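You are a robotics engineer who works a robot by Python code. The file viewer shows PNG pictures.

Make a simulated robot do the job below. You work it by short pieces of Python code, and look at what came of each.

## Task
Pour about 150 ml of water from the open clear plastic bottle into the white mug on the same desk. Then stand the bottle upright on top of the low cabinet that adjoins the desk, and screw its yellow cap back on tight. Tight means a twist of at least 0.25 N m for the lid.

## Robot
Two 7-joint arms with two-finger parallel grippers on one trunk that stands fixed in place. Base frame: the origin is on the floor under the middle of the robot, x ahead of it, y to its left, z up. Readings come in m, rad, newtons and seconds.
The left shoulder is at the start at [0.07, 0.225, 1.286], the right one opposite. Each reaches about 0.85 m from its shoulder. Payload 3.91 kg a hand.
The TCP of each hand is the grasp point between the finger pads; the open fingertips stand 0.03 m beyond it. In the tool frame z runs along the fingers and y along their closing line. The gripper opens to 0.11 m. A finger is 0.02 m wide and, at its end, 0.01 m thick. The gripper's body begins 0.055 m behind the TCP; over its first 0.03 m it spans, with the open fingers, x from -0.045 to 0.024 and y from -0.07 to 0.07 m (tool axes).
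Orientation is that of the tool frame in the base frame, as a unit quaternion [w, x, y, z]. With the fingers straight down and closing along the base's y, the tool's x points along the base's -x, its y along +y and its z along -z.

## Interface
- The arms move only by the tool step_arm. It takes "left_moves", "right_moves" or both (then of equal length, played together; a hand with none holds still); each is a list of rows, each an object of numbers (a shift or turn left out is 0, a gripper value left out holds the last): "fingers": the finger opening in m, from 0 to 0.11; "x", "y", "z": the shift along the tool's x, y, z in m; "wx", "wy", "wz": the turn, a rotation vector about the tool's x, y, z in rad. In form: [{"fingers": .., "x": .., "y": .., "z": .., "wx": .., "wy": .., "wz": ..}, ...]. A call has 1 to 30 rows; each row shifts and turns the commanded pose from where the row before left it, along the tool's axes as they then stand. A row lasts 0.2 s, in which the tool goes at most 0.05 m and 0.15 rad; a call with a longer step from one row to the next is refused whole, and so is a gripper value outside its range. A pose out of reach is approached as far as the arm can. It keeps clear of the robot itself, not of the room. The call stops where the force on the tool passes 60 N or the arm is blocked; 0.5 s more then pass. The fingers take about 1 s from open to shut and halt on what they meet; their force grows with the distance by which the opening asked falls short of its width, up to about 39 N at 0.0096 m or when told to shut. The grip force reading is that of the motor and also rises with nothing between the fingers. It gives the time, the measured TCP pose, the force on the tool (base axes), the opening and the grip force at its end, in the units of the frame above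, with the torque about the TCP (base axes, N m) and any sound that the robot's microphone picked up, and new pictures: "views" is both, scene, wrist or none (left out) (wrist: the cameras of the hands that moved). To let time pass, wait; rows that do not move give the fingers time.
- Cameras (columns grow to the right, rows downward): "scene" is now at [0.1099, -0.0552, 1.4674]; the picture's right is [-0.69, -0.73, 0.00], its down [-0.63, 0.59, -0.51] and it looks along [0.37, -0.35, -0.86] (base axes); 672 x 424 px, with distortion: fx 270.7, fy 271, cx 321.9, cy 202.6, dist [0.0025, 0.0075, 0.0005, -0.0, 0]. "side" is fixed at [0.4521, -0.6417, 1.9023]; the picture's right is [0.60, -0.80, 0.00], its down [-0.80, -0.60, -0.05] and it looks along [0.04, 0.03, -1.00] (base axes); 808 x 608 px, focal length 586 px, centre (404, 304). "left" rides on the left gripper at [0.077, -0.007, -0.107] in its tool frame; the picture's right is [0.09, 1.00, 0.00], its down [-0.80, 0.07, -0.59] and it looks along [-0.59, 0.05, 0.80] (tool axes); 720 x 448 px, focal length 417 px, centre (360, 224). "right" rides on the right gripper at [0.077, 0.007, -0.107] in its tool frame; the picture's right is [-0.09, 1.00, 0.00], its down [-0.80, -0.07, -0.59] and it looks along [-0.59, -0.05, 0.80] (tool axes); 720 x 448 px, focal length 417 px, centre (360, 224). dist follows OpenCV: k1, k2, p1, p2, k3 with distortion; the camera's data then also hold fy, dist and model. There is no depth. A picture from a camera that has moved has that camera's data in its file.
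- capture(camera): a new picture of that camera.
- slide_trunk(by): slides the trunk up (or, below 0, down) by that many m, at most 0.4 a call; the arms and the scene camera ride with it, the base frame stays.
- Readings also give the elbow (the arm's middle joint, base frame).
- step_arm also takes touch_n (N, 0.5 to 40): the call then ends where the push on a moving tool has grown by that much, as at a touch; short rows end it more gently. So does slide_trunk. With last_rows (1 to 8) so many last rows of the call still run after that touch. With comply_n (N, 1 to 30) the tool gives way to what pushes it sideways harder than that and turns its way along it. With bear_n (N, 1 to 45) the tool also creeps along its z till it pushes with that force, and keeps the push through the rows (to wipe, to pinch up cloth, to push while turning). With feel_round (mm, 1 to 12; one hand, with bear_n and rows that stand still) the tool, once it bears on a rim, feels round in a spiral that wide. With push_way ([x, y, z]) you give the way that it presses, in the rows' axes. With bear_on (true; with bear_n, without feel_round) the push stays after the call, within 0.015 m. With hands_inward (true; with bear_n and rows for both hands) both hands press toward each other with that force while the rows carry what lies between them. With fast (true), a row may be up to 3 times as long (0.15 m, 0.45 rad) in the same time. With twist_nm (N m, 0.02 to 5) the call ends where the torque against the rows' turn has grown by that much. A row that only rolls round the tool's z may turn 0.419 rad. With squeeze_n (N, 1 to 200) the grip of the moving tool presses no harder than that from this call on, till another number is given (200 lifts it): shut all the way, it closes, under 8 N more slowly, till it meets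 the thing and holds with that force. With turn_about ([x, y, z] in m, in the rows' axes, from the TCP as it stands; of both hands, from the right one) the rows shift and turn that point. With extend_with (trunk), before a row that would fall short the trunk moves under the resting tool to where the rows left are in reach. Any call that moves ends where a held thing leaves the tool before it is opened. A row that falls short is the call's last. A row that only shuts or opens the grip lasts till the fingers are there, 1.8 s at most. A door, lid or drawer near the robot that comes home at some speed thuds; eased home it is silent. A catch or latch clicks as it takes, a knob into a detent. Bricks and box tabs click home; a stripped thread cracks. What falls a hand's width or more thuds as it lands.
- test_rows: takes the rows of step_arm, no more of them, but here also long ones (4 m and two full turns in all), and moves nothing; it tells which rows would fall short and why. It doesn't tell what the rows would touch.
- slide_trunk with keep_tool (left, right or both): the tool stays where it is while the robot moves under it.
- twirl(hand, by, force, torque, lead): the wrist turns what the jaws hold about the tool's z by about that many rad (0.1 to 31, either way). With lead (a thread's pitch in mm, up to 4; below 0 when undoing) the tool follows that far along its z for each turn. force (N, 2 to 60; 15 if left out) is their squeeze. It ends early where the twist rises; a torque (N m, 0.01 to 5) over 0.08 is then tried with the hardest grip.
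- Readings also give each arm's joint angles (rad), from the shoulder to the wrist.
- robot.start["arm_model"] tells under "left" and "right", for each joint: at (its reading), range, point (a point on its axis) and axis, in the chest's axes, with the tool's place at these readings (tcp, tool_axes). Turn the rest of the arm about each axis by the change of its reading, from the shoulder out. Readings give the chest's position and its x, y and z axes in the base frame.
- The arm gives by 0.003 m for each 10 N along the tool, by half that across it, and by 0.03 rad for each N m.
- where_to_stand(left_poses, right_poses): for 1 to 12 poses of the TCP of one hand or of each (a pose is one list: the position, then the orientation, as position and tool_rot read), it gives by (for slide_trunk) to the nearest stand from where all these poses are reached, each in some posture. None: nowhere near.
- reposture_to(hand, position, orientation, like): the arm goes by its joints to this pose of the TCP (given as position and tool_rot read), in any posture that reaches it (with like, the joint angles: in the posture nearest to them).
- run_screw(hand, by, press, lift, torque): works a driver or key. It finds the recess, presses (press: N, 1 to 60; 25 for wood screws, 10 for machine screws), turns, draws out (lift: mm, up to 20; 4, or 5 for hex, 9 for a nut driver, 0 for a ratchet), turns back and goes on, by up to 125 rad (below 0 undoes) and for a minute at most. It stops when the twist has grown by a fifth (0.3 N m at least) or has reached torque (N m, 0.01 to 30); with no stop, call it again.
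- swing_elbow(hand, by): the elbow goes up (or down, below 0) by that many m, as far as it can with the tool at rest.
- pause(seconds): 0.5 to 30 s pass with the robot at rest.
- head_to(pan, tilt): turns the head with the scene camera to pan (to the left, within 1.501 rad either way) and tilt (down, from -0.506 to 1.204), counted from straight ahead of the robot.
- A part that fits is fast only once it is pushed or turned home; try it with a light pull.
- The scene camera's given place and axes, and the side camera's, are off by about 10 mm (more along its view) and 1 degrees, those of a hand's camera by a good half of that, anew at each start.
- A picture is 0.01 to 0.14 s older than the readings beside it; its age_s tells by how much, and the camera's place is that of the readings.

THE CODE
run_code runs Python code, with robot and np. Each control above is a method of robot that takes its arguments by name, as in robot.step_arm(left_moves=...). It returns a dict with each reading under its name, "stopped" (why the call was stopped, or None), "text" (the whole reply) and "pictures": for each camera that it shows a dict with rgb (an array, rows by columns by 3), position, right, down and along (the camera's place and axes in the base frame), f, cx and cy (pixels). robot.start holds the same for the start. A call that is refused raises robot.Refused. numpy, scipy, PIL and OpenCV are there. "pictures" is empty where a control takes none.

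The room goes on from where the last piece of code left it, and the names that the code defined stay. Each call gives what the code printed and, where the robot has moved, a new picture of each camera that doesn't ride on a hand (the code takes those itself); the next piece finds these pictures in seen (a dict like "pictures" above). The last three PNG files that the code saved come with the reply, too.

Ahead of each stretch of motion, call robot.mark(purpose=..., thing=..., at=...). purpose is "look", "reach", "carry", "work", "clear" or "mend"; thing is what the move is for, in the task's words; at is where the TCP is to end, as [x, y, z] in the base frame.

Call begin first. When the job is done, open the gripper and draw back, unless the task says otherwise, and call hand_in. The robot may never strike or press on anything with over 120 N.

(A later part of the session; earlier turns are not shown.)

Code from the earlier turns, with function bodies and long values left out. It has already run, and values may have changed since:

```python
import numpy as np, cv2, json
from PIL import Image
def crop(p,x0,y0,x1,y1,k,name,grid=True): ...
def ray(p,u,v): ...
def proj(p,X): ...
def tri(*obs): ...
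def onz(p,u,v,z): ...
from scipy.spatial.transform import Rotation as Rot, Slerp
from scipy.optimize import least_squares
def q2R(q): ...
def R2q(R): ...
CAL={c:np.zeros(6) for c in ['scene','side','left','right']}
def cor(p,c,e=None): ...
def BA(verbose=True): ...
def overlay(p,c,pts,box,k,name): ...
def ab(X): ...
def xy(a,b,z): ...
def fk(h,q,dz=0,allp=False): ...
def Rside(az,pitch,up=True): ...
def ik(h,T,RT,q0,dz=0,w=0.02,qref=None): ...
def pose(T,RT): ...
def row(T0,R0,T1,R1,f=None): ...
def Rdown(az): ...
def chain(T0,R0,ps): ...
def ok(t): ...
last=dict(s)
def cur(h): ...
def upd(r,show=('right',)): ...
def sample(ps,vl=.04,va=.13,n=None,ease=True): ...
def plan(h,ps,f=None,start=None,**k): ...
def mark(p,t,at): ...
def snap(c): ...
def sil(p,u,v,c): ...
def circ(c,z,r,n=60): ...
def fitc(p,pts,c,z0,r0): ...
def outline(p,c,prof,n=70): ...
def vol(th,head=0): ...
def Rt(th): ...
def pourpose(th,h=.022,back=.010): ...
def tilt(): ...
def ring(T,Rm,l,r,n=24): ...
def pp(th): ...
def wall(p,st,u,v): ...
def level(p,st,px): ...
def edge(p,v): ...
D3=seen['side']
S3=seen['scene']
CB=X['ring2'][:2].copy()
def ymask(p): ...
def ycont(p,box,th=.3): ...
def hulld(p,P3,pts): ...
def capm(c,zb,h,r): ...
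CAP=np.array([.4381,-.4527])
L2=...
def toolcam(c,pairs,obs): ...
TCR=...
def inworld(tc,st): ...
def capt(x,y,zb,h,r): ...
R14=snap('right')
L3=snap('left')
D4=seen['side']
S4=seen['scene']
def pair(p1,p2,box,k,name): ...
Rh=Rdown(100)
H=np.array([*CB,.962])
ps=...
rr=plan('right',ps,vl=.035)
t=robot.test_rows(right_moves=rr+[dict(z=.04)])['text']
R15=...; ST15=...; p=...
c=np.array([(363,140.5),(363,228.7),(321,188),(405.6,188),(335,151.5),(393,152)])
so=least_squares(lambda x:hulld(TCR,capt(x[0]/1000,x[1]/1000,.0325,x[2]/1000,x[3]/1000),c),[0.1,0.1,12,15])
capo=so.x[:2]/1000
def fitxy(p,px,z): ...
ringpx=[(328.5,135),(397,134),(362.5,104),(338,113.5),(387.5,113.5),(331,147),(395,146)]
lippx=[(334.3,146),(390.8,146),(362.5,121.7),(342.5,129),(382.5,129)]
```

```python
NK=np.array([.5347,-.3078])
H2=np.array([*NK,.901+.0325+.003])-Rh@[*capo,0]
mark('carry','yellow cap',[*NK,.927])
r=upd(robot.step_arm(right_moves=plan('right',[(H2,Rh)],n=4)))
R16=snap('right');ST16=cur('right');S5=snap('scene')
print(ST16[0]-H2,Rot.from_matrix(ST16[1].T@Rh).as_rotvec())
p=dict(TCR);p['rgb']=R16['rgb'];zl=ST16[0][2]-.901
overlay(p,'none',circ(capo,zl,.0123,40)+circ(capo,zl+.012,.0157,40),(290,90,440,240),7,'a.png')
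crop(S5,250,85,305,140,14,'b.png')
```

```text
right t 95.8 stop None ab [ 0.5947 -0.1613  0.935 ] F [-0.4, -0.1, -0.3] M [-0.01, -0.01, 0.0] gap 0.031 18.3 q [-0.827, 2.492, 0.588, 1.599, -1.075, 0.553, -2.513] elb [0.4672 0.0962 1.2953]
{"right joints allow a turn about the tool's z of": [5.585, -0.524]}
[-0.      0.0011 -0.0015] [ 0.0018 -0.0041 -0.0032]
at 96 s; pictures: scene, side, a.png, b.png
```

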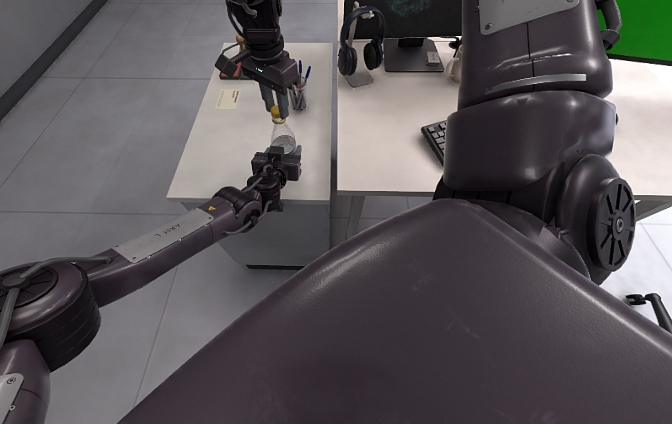

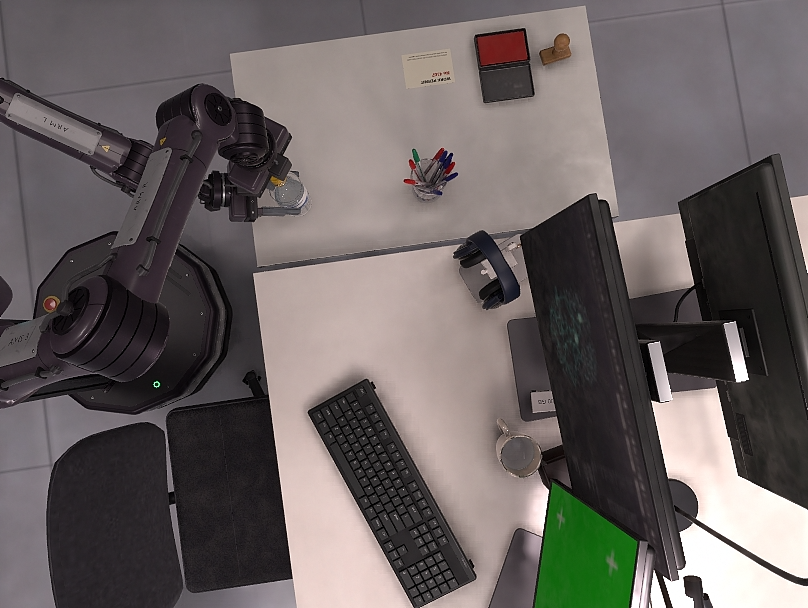

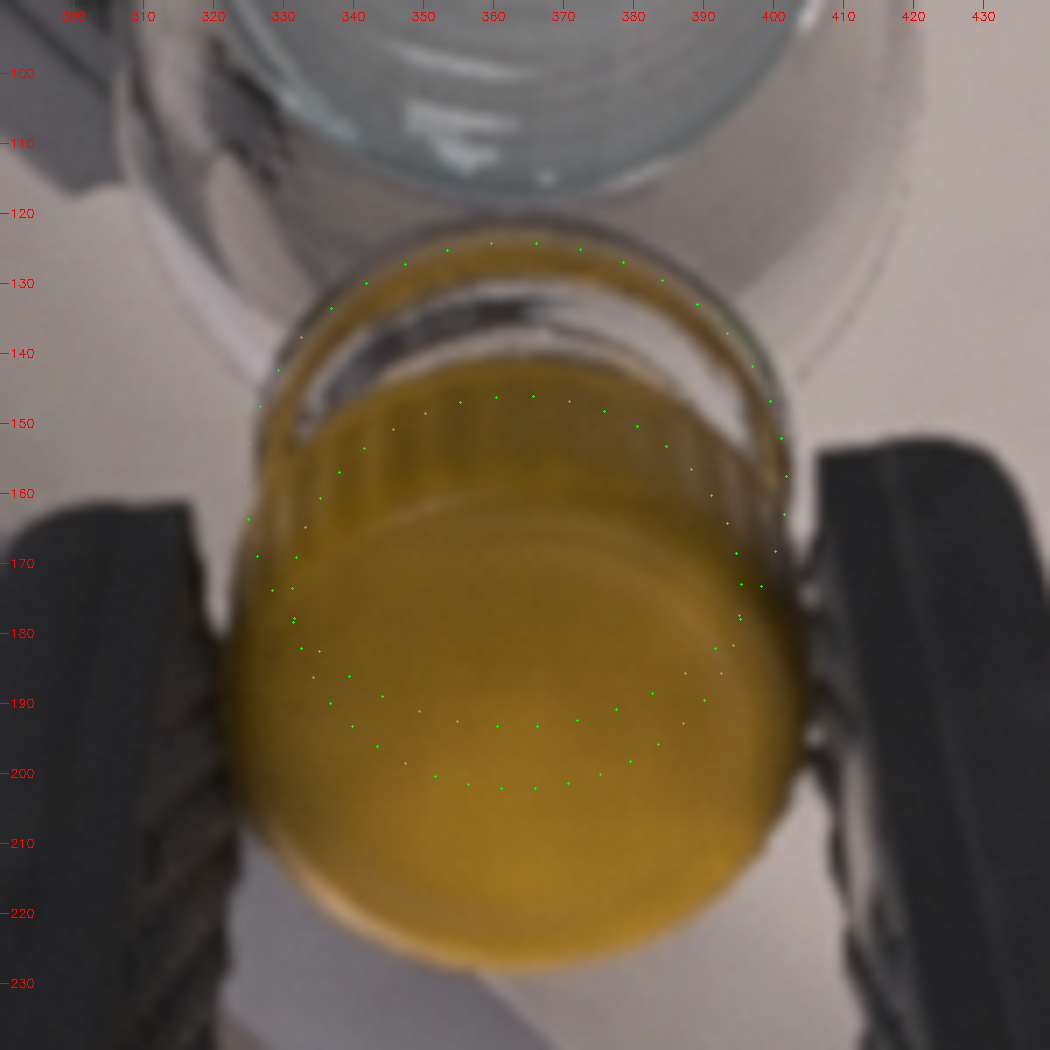

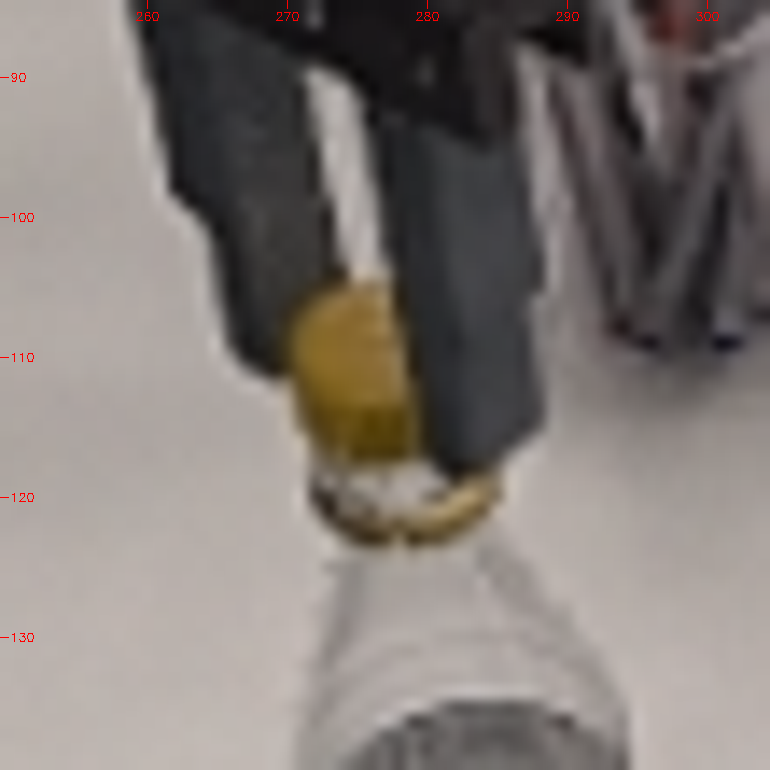

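```python
mark('carry','yellow cap',[*NK,.927])
r=upd(robot.step_arm(right_moves=[dict(x=.0003,y=.0002,z=.001)]+[dict(z=.001)]*12,touch_n=3),('left','right'))
R17=snap('right');ST17=cur('right');S6=snap('scene')
p=dict(TCR);p['rgb']=R17['rgb'];zl=ST17[0][2]-.901
overlay(p,'none',circ(capo,zl+.012,.0157,40),(290,90,440,240),7,'a.png')
crop(S6,250,85,305,140,14,'b.png')
```

```text
left t 98.1 stop stopped in row 9 (right hand): the force on the tool changed by as much as was asked; the commanded pose now lies on the row's line, as far along as the tool got ab [ 0.5863 -0.1615  0.7821] F [-0.3, -0.4, 1.3] M [-0.04, 0.03, -0.02] gap 0.0605 17.5 q [1.222, -0.222, -2.077, 1.058, 0.134, -0.473, 1.662] elb [ 0.1366 -0.34    1.0323]
right t 98.1 stop stopped in row 9 (right hand): the force on the tool changed by as much as was asked; the commanded pose now lies on the row's line, as far along as the tool got ab [ 0.5945 -0.1616  0.928 ] F [1.1, -0.1, 0.3] M [-0.05, -0.02, -0.04] gap 0.031 18.6 q [-0.841, 2.491, 0.586, 1.602, -1.061, 0.541, -2.506] elb [0.4664 0.0936 1.2935]
{"right joints allow a turn about the tool's z of": [5.585, -0.524], 'stopped in row 9 (right hand)': "the force on the tool changed by as much as was asked; the commanded pose now lies on the row's line, as far along as the tool got"}
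at 98 s; pictures: scene, side, a.png, b.png
```

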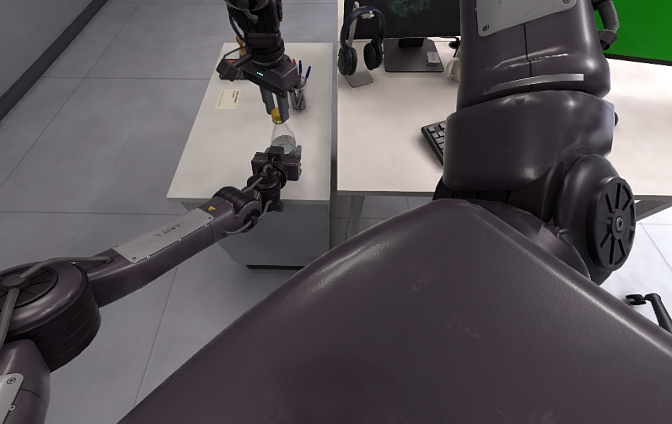

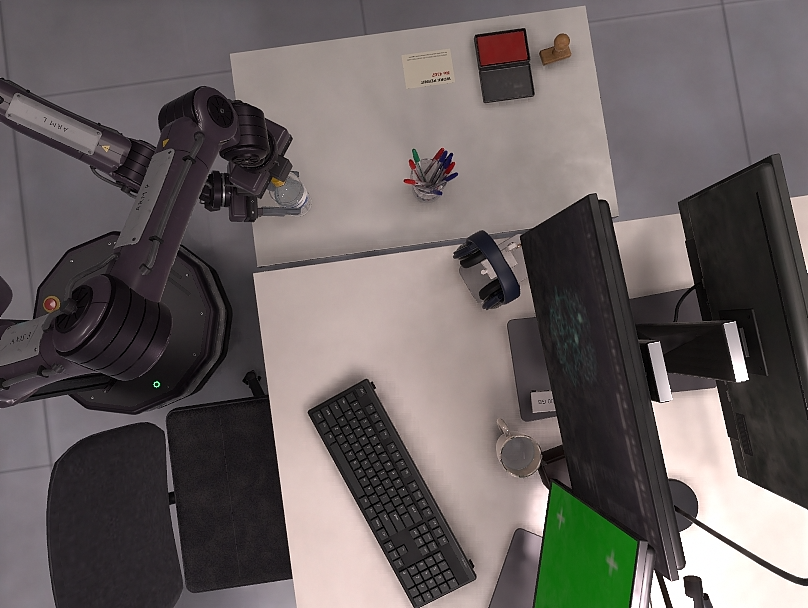

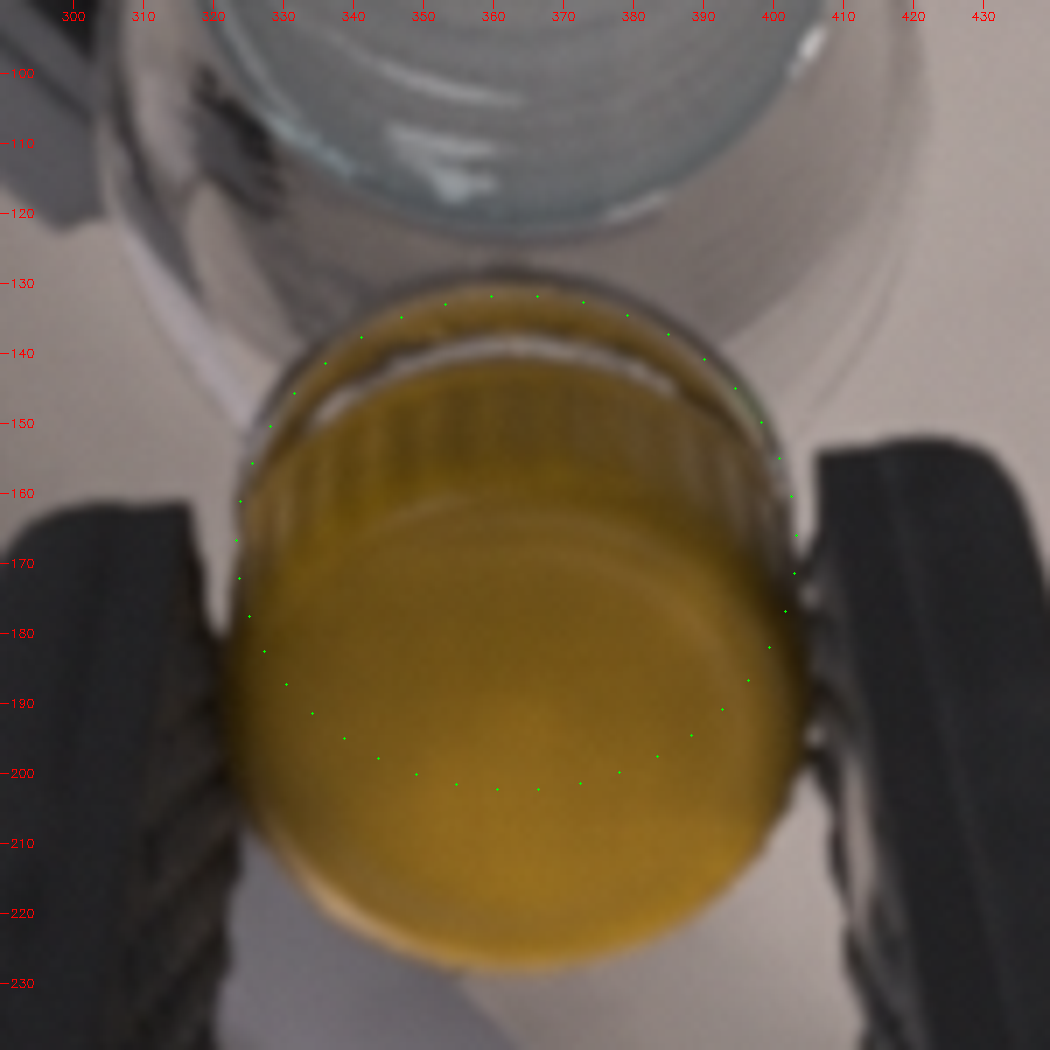

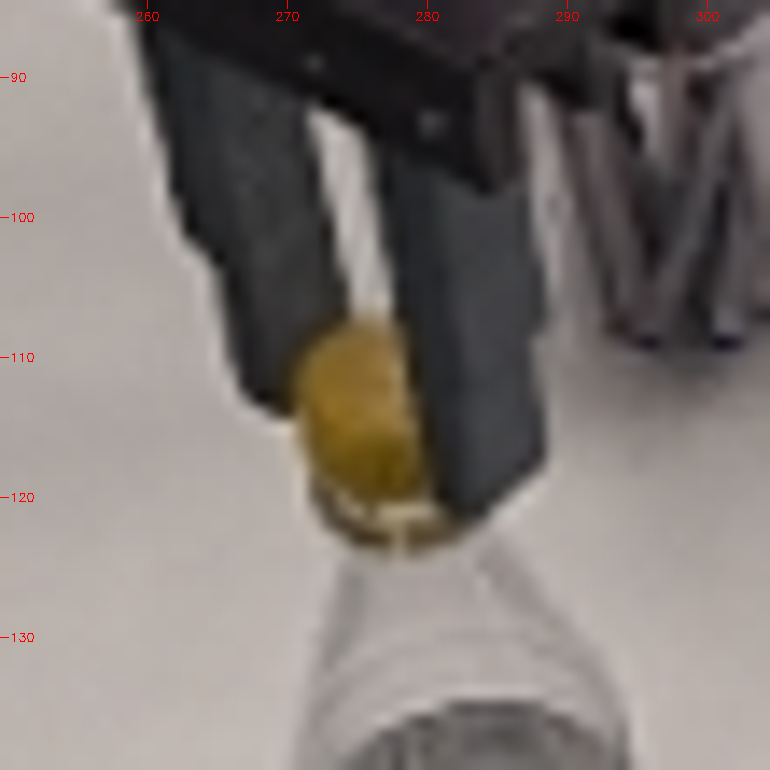

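```python
rr=[dict(wz=.12)]+[dict(wz=.25)]*20+[dict(wz=.13)]
t=robot.test_rows(right_moves=rr)['text'];print(t)
def azim(): Rm=cur('right')[1]; return np.degrees(np.arctan2(Rm[1,0],Rm[0,0])),np.degrees(np.arccos(-Rm[2,2]))
if t.startswith('every'):
    mark('work','yellow cap',[*NK,.925])
    r=upd(robot.step_arm(right_moves=rr,bear_n=4,twist_nm=.3),('left','right'));print(azim())
    R18=snap('right');ST18=cur('right');S7=snap('scene');L4=snap('left')
    crop(R18,290,90,440,240,7,'a.png');crop(S7,250,85,305,140,14,'b.png');pair(L3,L4,(240,0,520,370),2,'c.png')
```

```text
every row is in reach
left t 102.7 stop stopped in row 21 (right hand): the torque grew by the amount asked; the commanded pose is now the measured one ab [ 0.5864 -0.1617  0.782 ] F [0.8, -1.2, 1.1] M [0.0, -0.05, 0.34] gap 0.0597 15.0 q [1.222, -0.222, -2.073, 1.059, 0.131, -0.478, 1.66] elb [ 0.1366 -0.34    1.0323]
right t 102.7 stop stopped in row 21 (right hand): the torque grew by the amount asked; the commanded pose is now the measured one ab [ 0.5945 -0.1609  0.9235] F [-0.1, 0.9, 0.3] M [0.09, -0.04, -0.28] gap 0.031 19.0 q [-1.096, 2.337, 1.014, 1.527, -1.381, 0.326, 1.92] elb [0.496  0.11   1.2315]
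{"right joints allow a turn about the tool's z of": [1.047, -5.061], 'stopped in row 21 (right hand)': 'the torque grew by the amount asked; the commanded pose is now the measured one'}
(np.float64(-161.94160230655993), np.float64(8.537736462515939e-07))
at 103 s; pictures: scene, side, a.png, b.png, c.png
```

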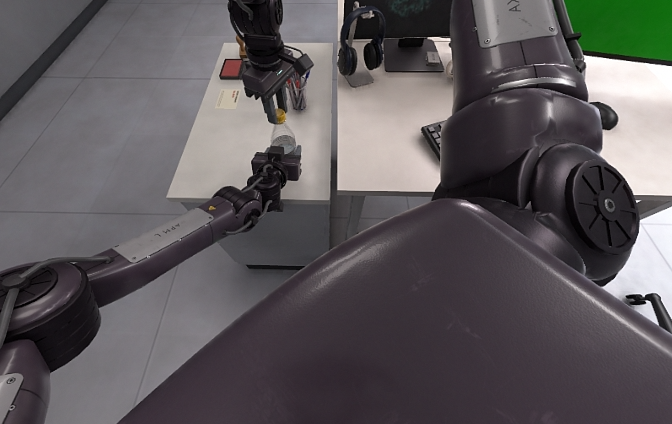

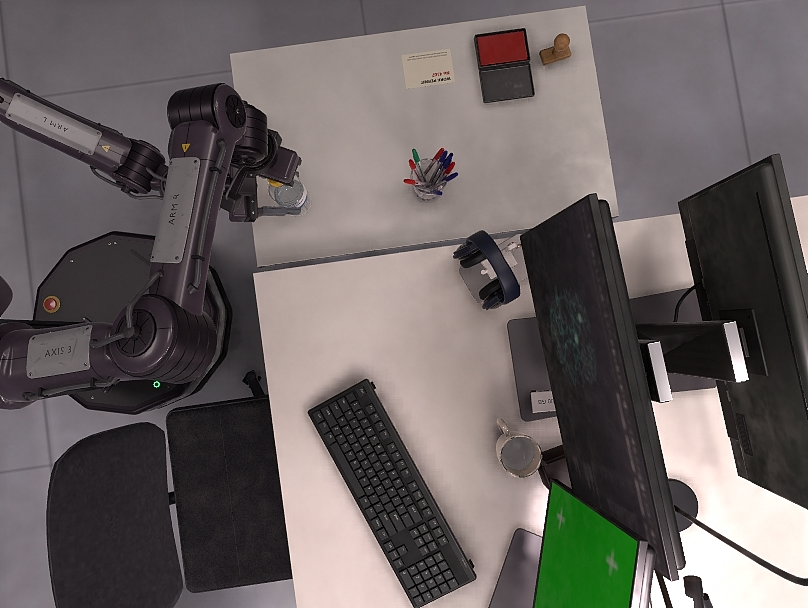

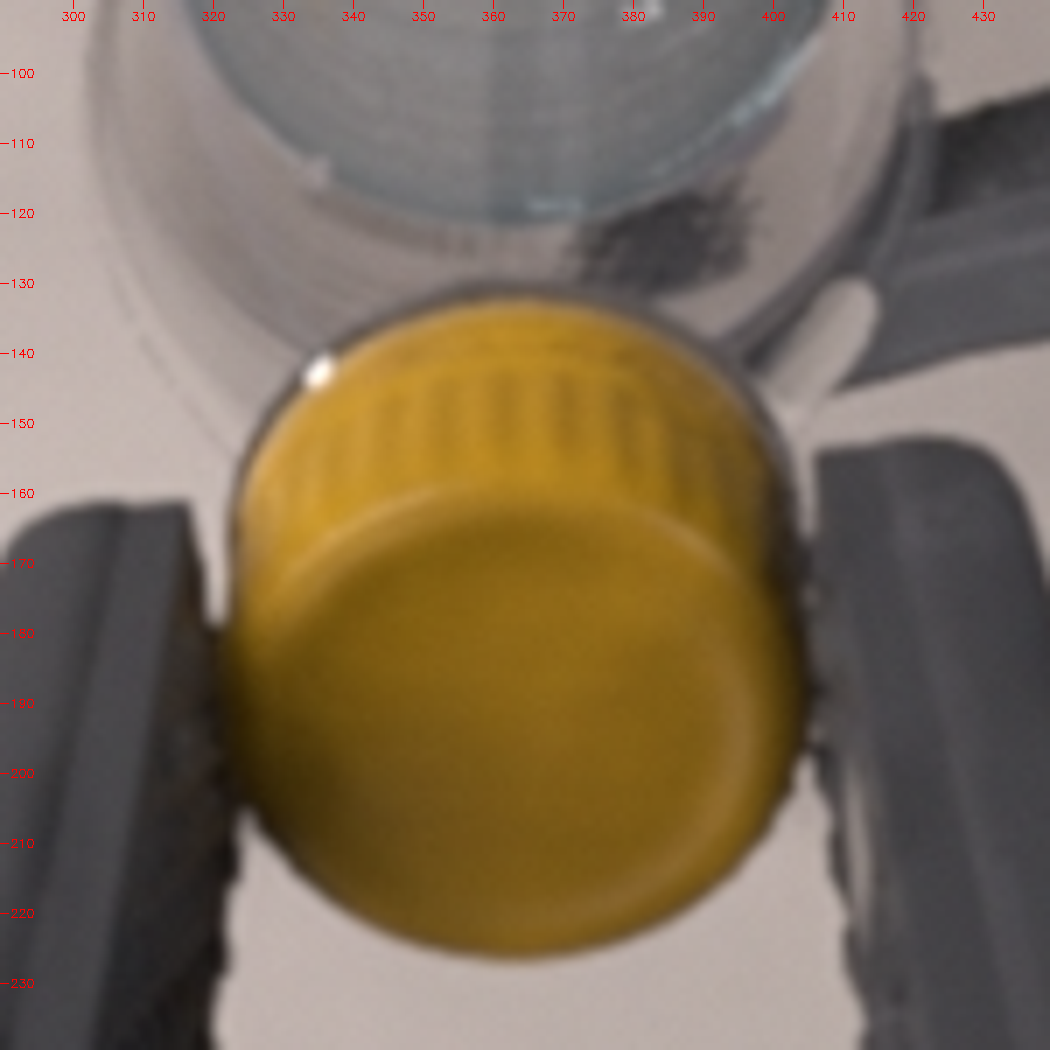

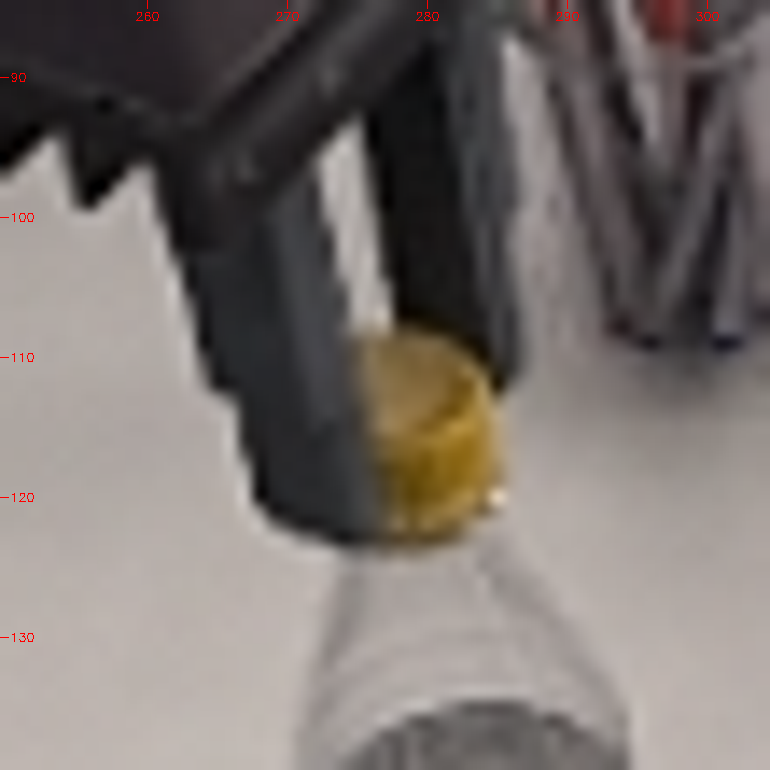

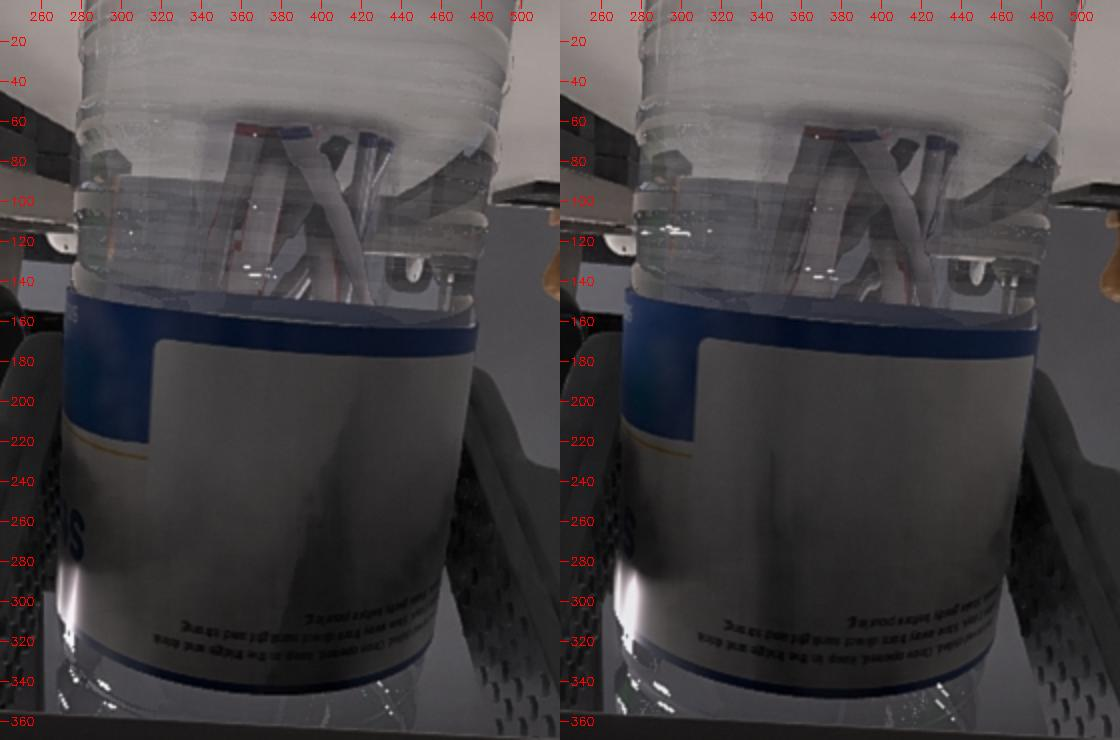

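```python
mark('work','yellow cap',[*NK,.9235])
r=upd(robot.step_arm(right_moves=[dict(wz=.03)]*8,twist_nm=.11),('left','right'));print(azim());print([l for l in r['text'].split('\n') if 'sound' in l.lower() or 'heard' in l.lower()])
R19=snap('right');L5=snap('left')
pair(R18,R19,(290,90,440,240),5,'a.png');pair(L4,L5,(240,0,520,370),2,'c.png')
```

```text
left t 103.6 stop stopped in row 3 (right hand): the torque grew by the amount asked; the commanded pose is now the measured one ab [ 0.5851 -0.1616  0.7825] F [0.4, -0.6, 0.8] M [0.06, 0.01, 0.11] gap 0.0594 17.7 q [1.223, -0.218, -2.079, 1.063, 0.138, -0.464, 1.656] elb [ 0.1394 -0.3413  1.0346]
right t 103.6 stop stopped in row 3 (right hand): the torque grew by the amount asked; the commanded pose is now the measured one ab [ 0.5935 -0.1618  0.9247] F [-0.9, 1.1, -0.6] M [0.14, 0.02, -0.12] gap 0.031 19.0 q [-1.1, 2.332, 1.026, 1.534, -1.386, 0.314, 1.953] elb [0.4938 0.1127 1.2303]
{"right joints allow a turn about the tool's z of": [1.047, -5.061], 'stopped in row 3 (right hand)': 'the torque grew by the amount asked; the commanded pose is now the measured one'}
(np.float64(-163.67424090839845), np.float64(0.4131094250600534))
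[]
at 104 s; pictures: scene, side, a.png, c.png
```

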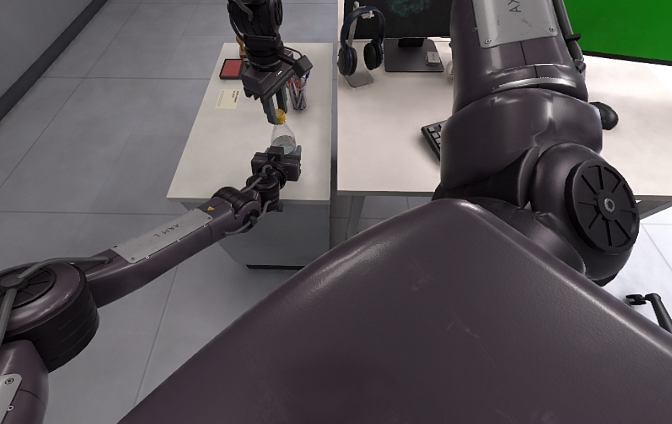

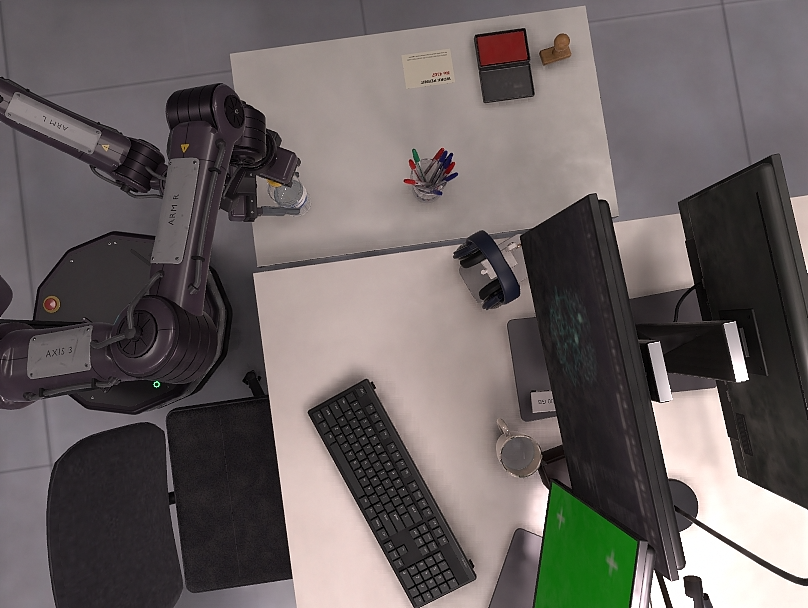

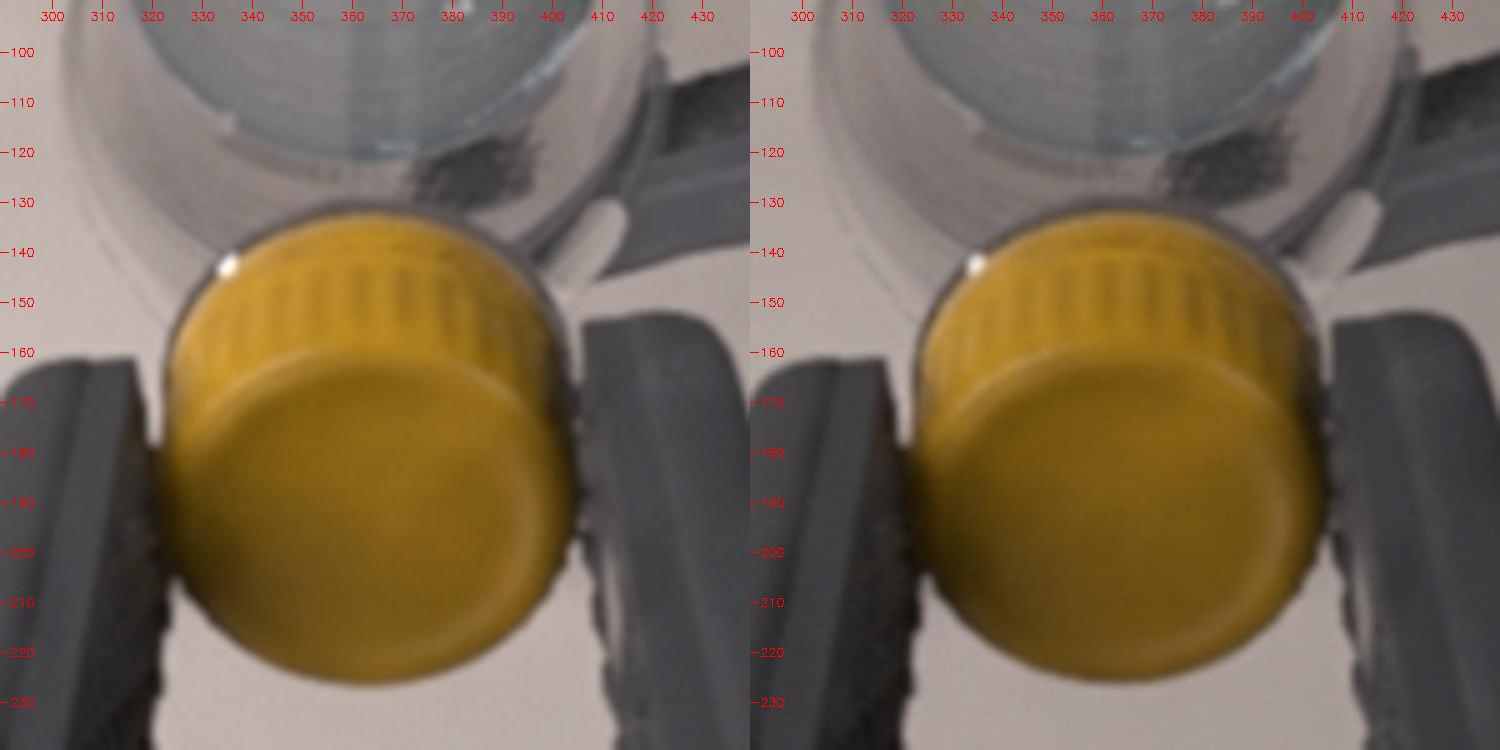

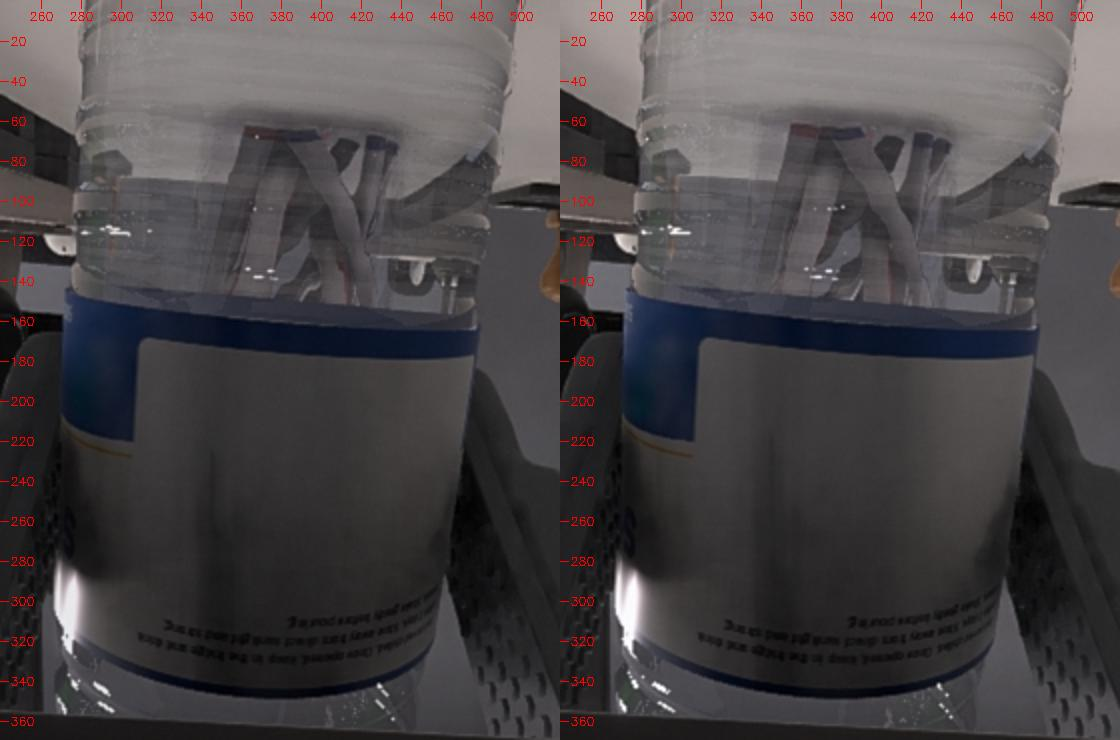

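```python
mark('work','yellow cap',[*NK,.9235])
for i in range(4):
    r=upd(robot.step_arm(right_moves=[dict(wz=.022)]*2),('left','right'));print(azim())
    m=(r['left_moment'][2]-r['right_moment'][2])/2
    if m>.38 or r['stopped']: break
R20=snap('right');L6=snap('left')
pair(R19,R20,(290,90,440,240),5,'a.png');pair(L5,L6,(240,0,520,370),2,'c.png')
```

```text
left t 104.5 stop None ab [ 0.5851 -0.1613  0.7825] F [1.1, 0.3, 0.9] M [0.02, 0.08, -0.39] gap 0.0594 17.8 q [1.227, -0.216, -2.082, 1.059, 0.138, -0.442, 1.656] elb [ 0.1378 -0.3399  1.0386]
right t 104.5 stop None ab [ 0.5939 -0.1617  0.9246] F [-0.8, 0.0, 0.1] M [-0.03, 0.02, 0.41] gap 0.031 18.5 q [-1.058, 2.353, 0.953, 1.541, -1.342, 0.353, 1.997] elb [0.4933 0.1112 1.2429]
{"right joints allow a turn about the tool's z of": [1.047, -5.061]}
(np.float64(-165.29479812643098), np.float64(0.32404043297347734))
left t 105.4 stop None ab [ 0.5851 -0.1611  0.7825] F [0.5, -1.2, 0.4] M [0.03, 0.08, -0.47] gap 0.0594 17.3 q [1.229, -0.215, -2.08, 1.065, 0.136, -0.445, 1.655] elb [ 0.1396 -0.3414  1.0372]
right t 105.4 stop None ab [ 0.595  -0.1587  0.9244] F [-0.8, -0.1, -0.1] M [0.02, 0.02, 0.41] gap 0.0311 18.9 q [-1.011, 2.368, 0.885, 1.557, -1.297, 0.384, 2.066] elb [0.4884 0.11   1.2472]
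{"right joints allow a turn about the tool's z of": [0.873, -5.236]}
(np.float64(-168.17912815632576), np.float64(0.41303304183955325))
left t 106.2 stop None ab [ 0.585  -0.1611  0.7825] F [-0.6, -0.3, 0.8] M [0.01, -0.04, -0.43] gap 0.0594 17.5 q [1.227, -0.216, -2.082, 1.061, 0.14, -0.443, 1.655] elb [ 0.1388 -0.3417  1.0344]
right t 106.2 stop None ab [ 0.595  -0.1587  0.9243] F [1.2, 0.0, 0.8] M [0.02, -0.05, 0.41] gap 0.0311 18.8 q [-0.986, 2.382, 0.838, 1.562, -1.264, 0.408, 2.124] elb [0.4867 0.1085 1.2554]
{"right joints allow a turn about the tool's z of": [0.873, -5.236]}
(np.float64(-170.710547546193), np.float64(0.1145588762253724))
left t 106.9 stop None ab [ 0.5847 -0.1613  0.7825] F [-1.8, -0.7, 1.0] M [0.01, -0.01, -0.41] gap 0.0594 17.2 q [1.227, -0.215, -2.084, 1.063, 0.145, -0.442, 1.655] elb [ 0.139  -0.3427  1.0325]
right t 106.9 stop None ab [ 0.594  -0.1607  0.9255] F [0.7, -0.6, 0.1] M [-0.01, -0.01, 0.44] gap 0.0311 18.6 q [-0.948, 2.402, 0.78, 1.581, -1.22, 0.429, 2.192] elb [0.4807 0.1055 1.267 ]
{"right joints allow a turn about the tool's z of": [0.873, -5.236]}
(np.float64(-173.11772790763482), np.float64(0.6172106831731166))
at 107 s; pictures: scene, side, a.png, c.png
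```

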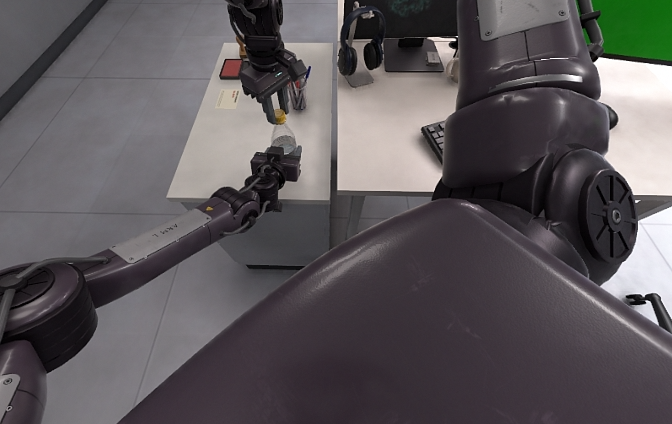

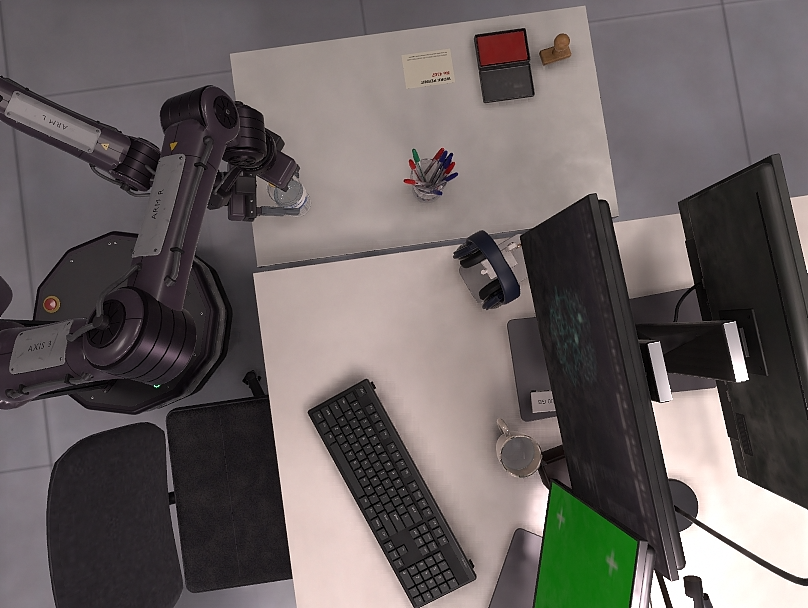

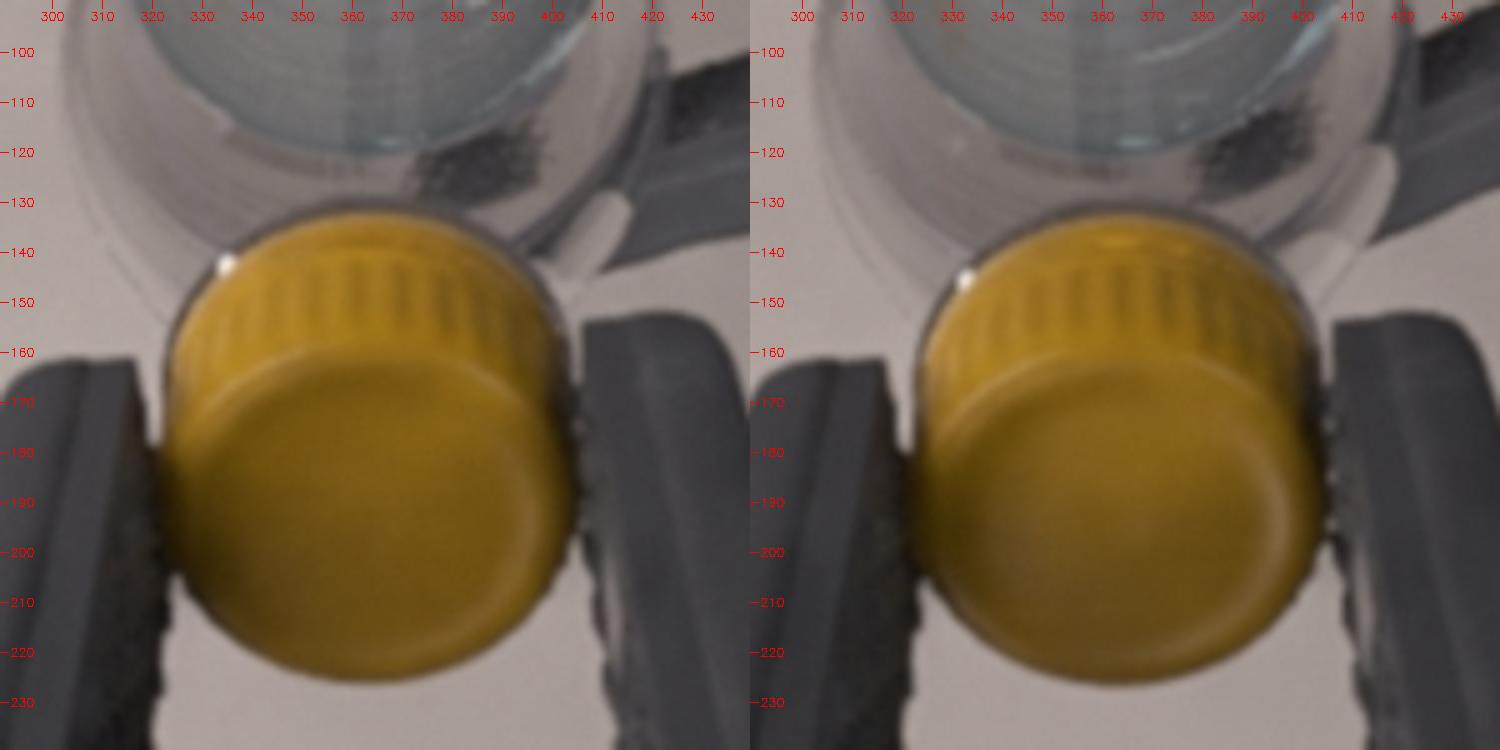

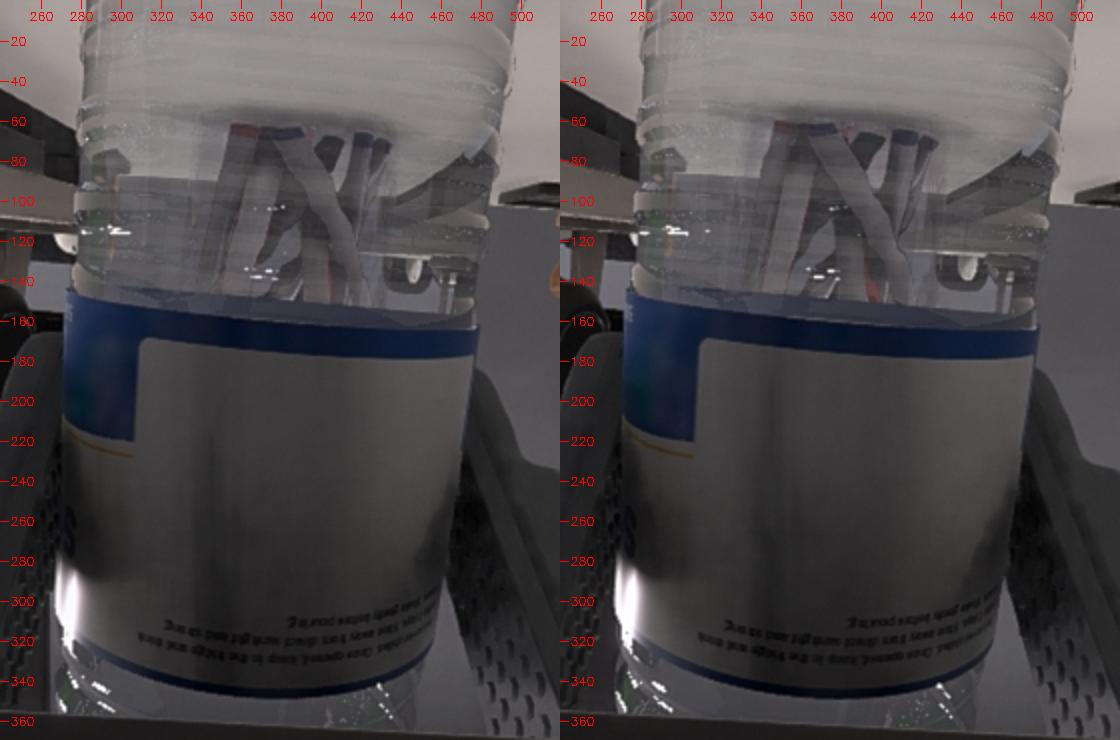

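```python
def ribs(p):
    th=np.radians(np.arange(-36,36,.5));g=p['rgb'][...,0].astype(np.float32);o=0
    for z in(.025,.0265,.028,.0295):
        uv=np.array([proj(TCR,[capo[0]+.0152*np.cos(t),capo[1]+.0152*np.sin(t),z]) for t in th],np.float32)
        o=o+cv2.remap(g,uv[None,:,0],uv[None,:,1],cv2.INTER_CUBIC)[0]
    o=o-np.polyval(np.polyfit(th,o,4),th)
    ns=np.arange(20,45,.5);amp=[abs(np.sum(o*np.exp(1j*n*th))) for n in ns]
    return ns[np.argmax(amp)],round(np.degrees(np.angle(np.sum(o*np.exp(1j*30*th))))/30,2)
for n,p in dict(R14=R14,R15=R15,R17=R17,R18=R18,R19=R19,R20=R20).items(): print(n,ribs(p))
print(last['text'])
crop(snap('scene'),250,85,305,140,14,'b.png')
```

```text
R14 (np.float64(28.5), np.float64(4.24))
R15 (np.float64(31.0), np.float64(0.31))
R17 (np.float64(30.5), np.float64(0.32))
R18 (np.float64(31.5), np.float64(-3.54))
R19 (np.float64(31.0), np.float64(-4.42))
R20 (np.float64(31.0), np.float64(-0.55))
time: 106.9
left_position: [0.5275, -0.2994, 0.7825]
left_tool_rot: [0.498, 0.362, 0.75, -0.24]
left_force: [-1.8, -0.7, 1.0]
left_moment: [0.01, -0.01, -0.41]
left_finger_gap: 0.0594
left_grip_force: 17.2
left_joint angles: [1.227, -0.215, -2.084, 1.063, 0.145, -0.442, 1.655]
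left_elbow: [0.3406, 0.144, 1.0325]
right_position: [0.5336, -0.3064, 0.9255]
right_tool_rot: [0.005, -0.06, 0.998, -0.002]
right_force: [0.7, -0.6, 0.1]
right_moment: [-0.01, -0.01, 0.44]
right_finger_gap: 0.0311
right_grip_force: 18.6
right_joint angles: [-0.948, 2.402, 0.78, 1.581, -1.22, 0.429, 2.192]
right_elbow: [0.2653, -0.4145, 1.267]
right joints allow a turn about the tool's z of: [0.873, -5.236]
trunk travel left (down, up): [-0.636, 0.304]
chest position: [0.0043, -0.0032, 1.1417]
chest axes: [[1.0, 0.0, -0.0044], [0.0, 1.0, 0.002], [0.0044, -0.002, 1.0]]
head pan, tilt: [-0.759, 1.037]
at 107 s; pictures: b.png
```

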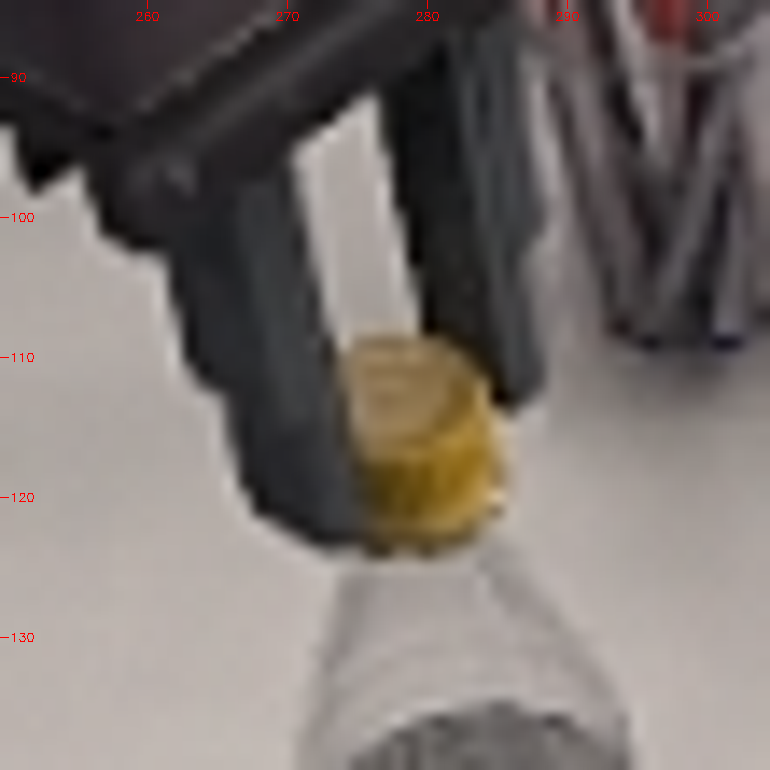

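```python
Tr,Rr=cur('right');Tl,Rlm=cur('left')
endR=(Tr+[-.035,-.06,.085],Rr);endL=(Tl-Rlm[:,2]*.13,Rlm)
rr=[dict(fingers=.07)]+plan('right',[(Tr+[0,0,.035],Rr),endR],n=8)
rl=[{},dict(fingers=.105)]+plan('left',[endL],n=7)
rr=[rr[0],{}]+plan('right',[(Tr+[0,0,.035],Rr),endR],n=7)
t=robot.test_rows(right_moves=rr,left_moves=rl)['text'];print(t)
if t.startswith('every'):
    mark('clear','bottle with its yellow cap',endR[0])
    r=upd(robot.step_arm(right_moves=rr,left_moves=rl),('left','right'))
    L7=snap('left');Image.fromarray(L7['rgb'][::-1,::-1]).resize((1440,896),Image.BICUBIC).save('a.png')
    crop(L7,300,240,410,350,8,'b.png');crop(snap('scene'),240,90,330,190,9,'c.png')
```

```text
every row is in reach
left t 110.4 stop None ab [ 0.4646 -0.1724  0.8305] F [-0.3, 0.3, 0.1] M [0.0, 0.01, 0.03] gap 0.1049 0.2 q [1.4, 0.119, -2.131, 1.726, 0.244, -0.738, 1.581] elb [ 0.0839 -0.4302  1.0781]
right t 110.4 stop None ab [ 0.6102 -0.0922  1.0089] F [-0.1, -0.3, -0.7] M [0.01, -0.02, 0.0] gap 0.0697 0.1 q [-0.579, 2.354, 0.527, 1.642, -1.293, 0.607, 2.047] elb [0.4458 0.1599 1.3164]
{"left joints allow a turn about the tool's z of": [5.411, -2.967], "right joints allow a turn about the tool's z of": [0.873, -5.061]}
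at 110 s; pictures: scene, side, a.png, b.png, c.png
```

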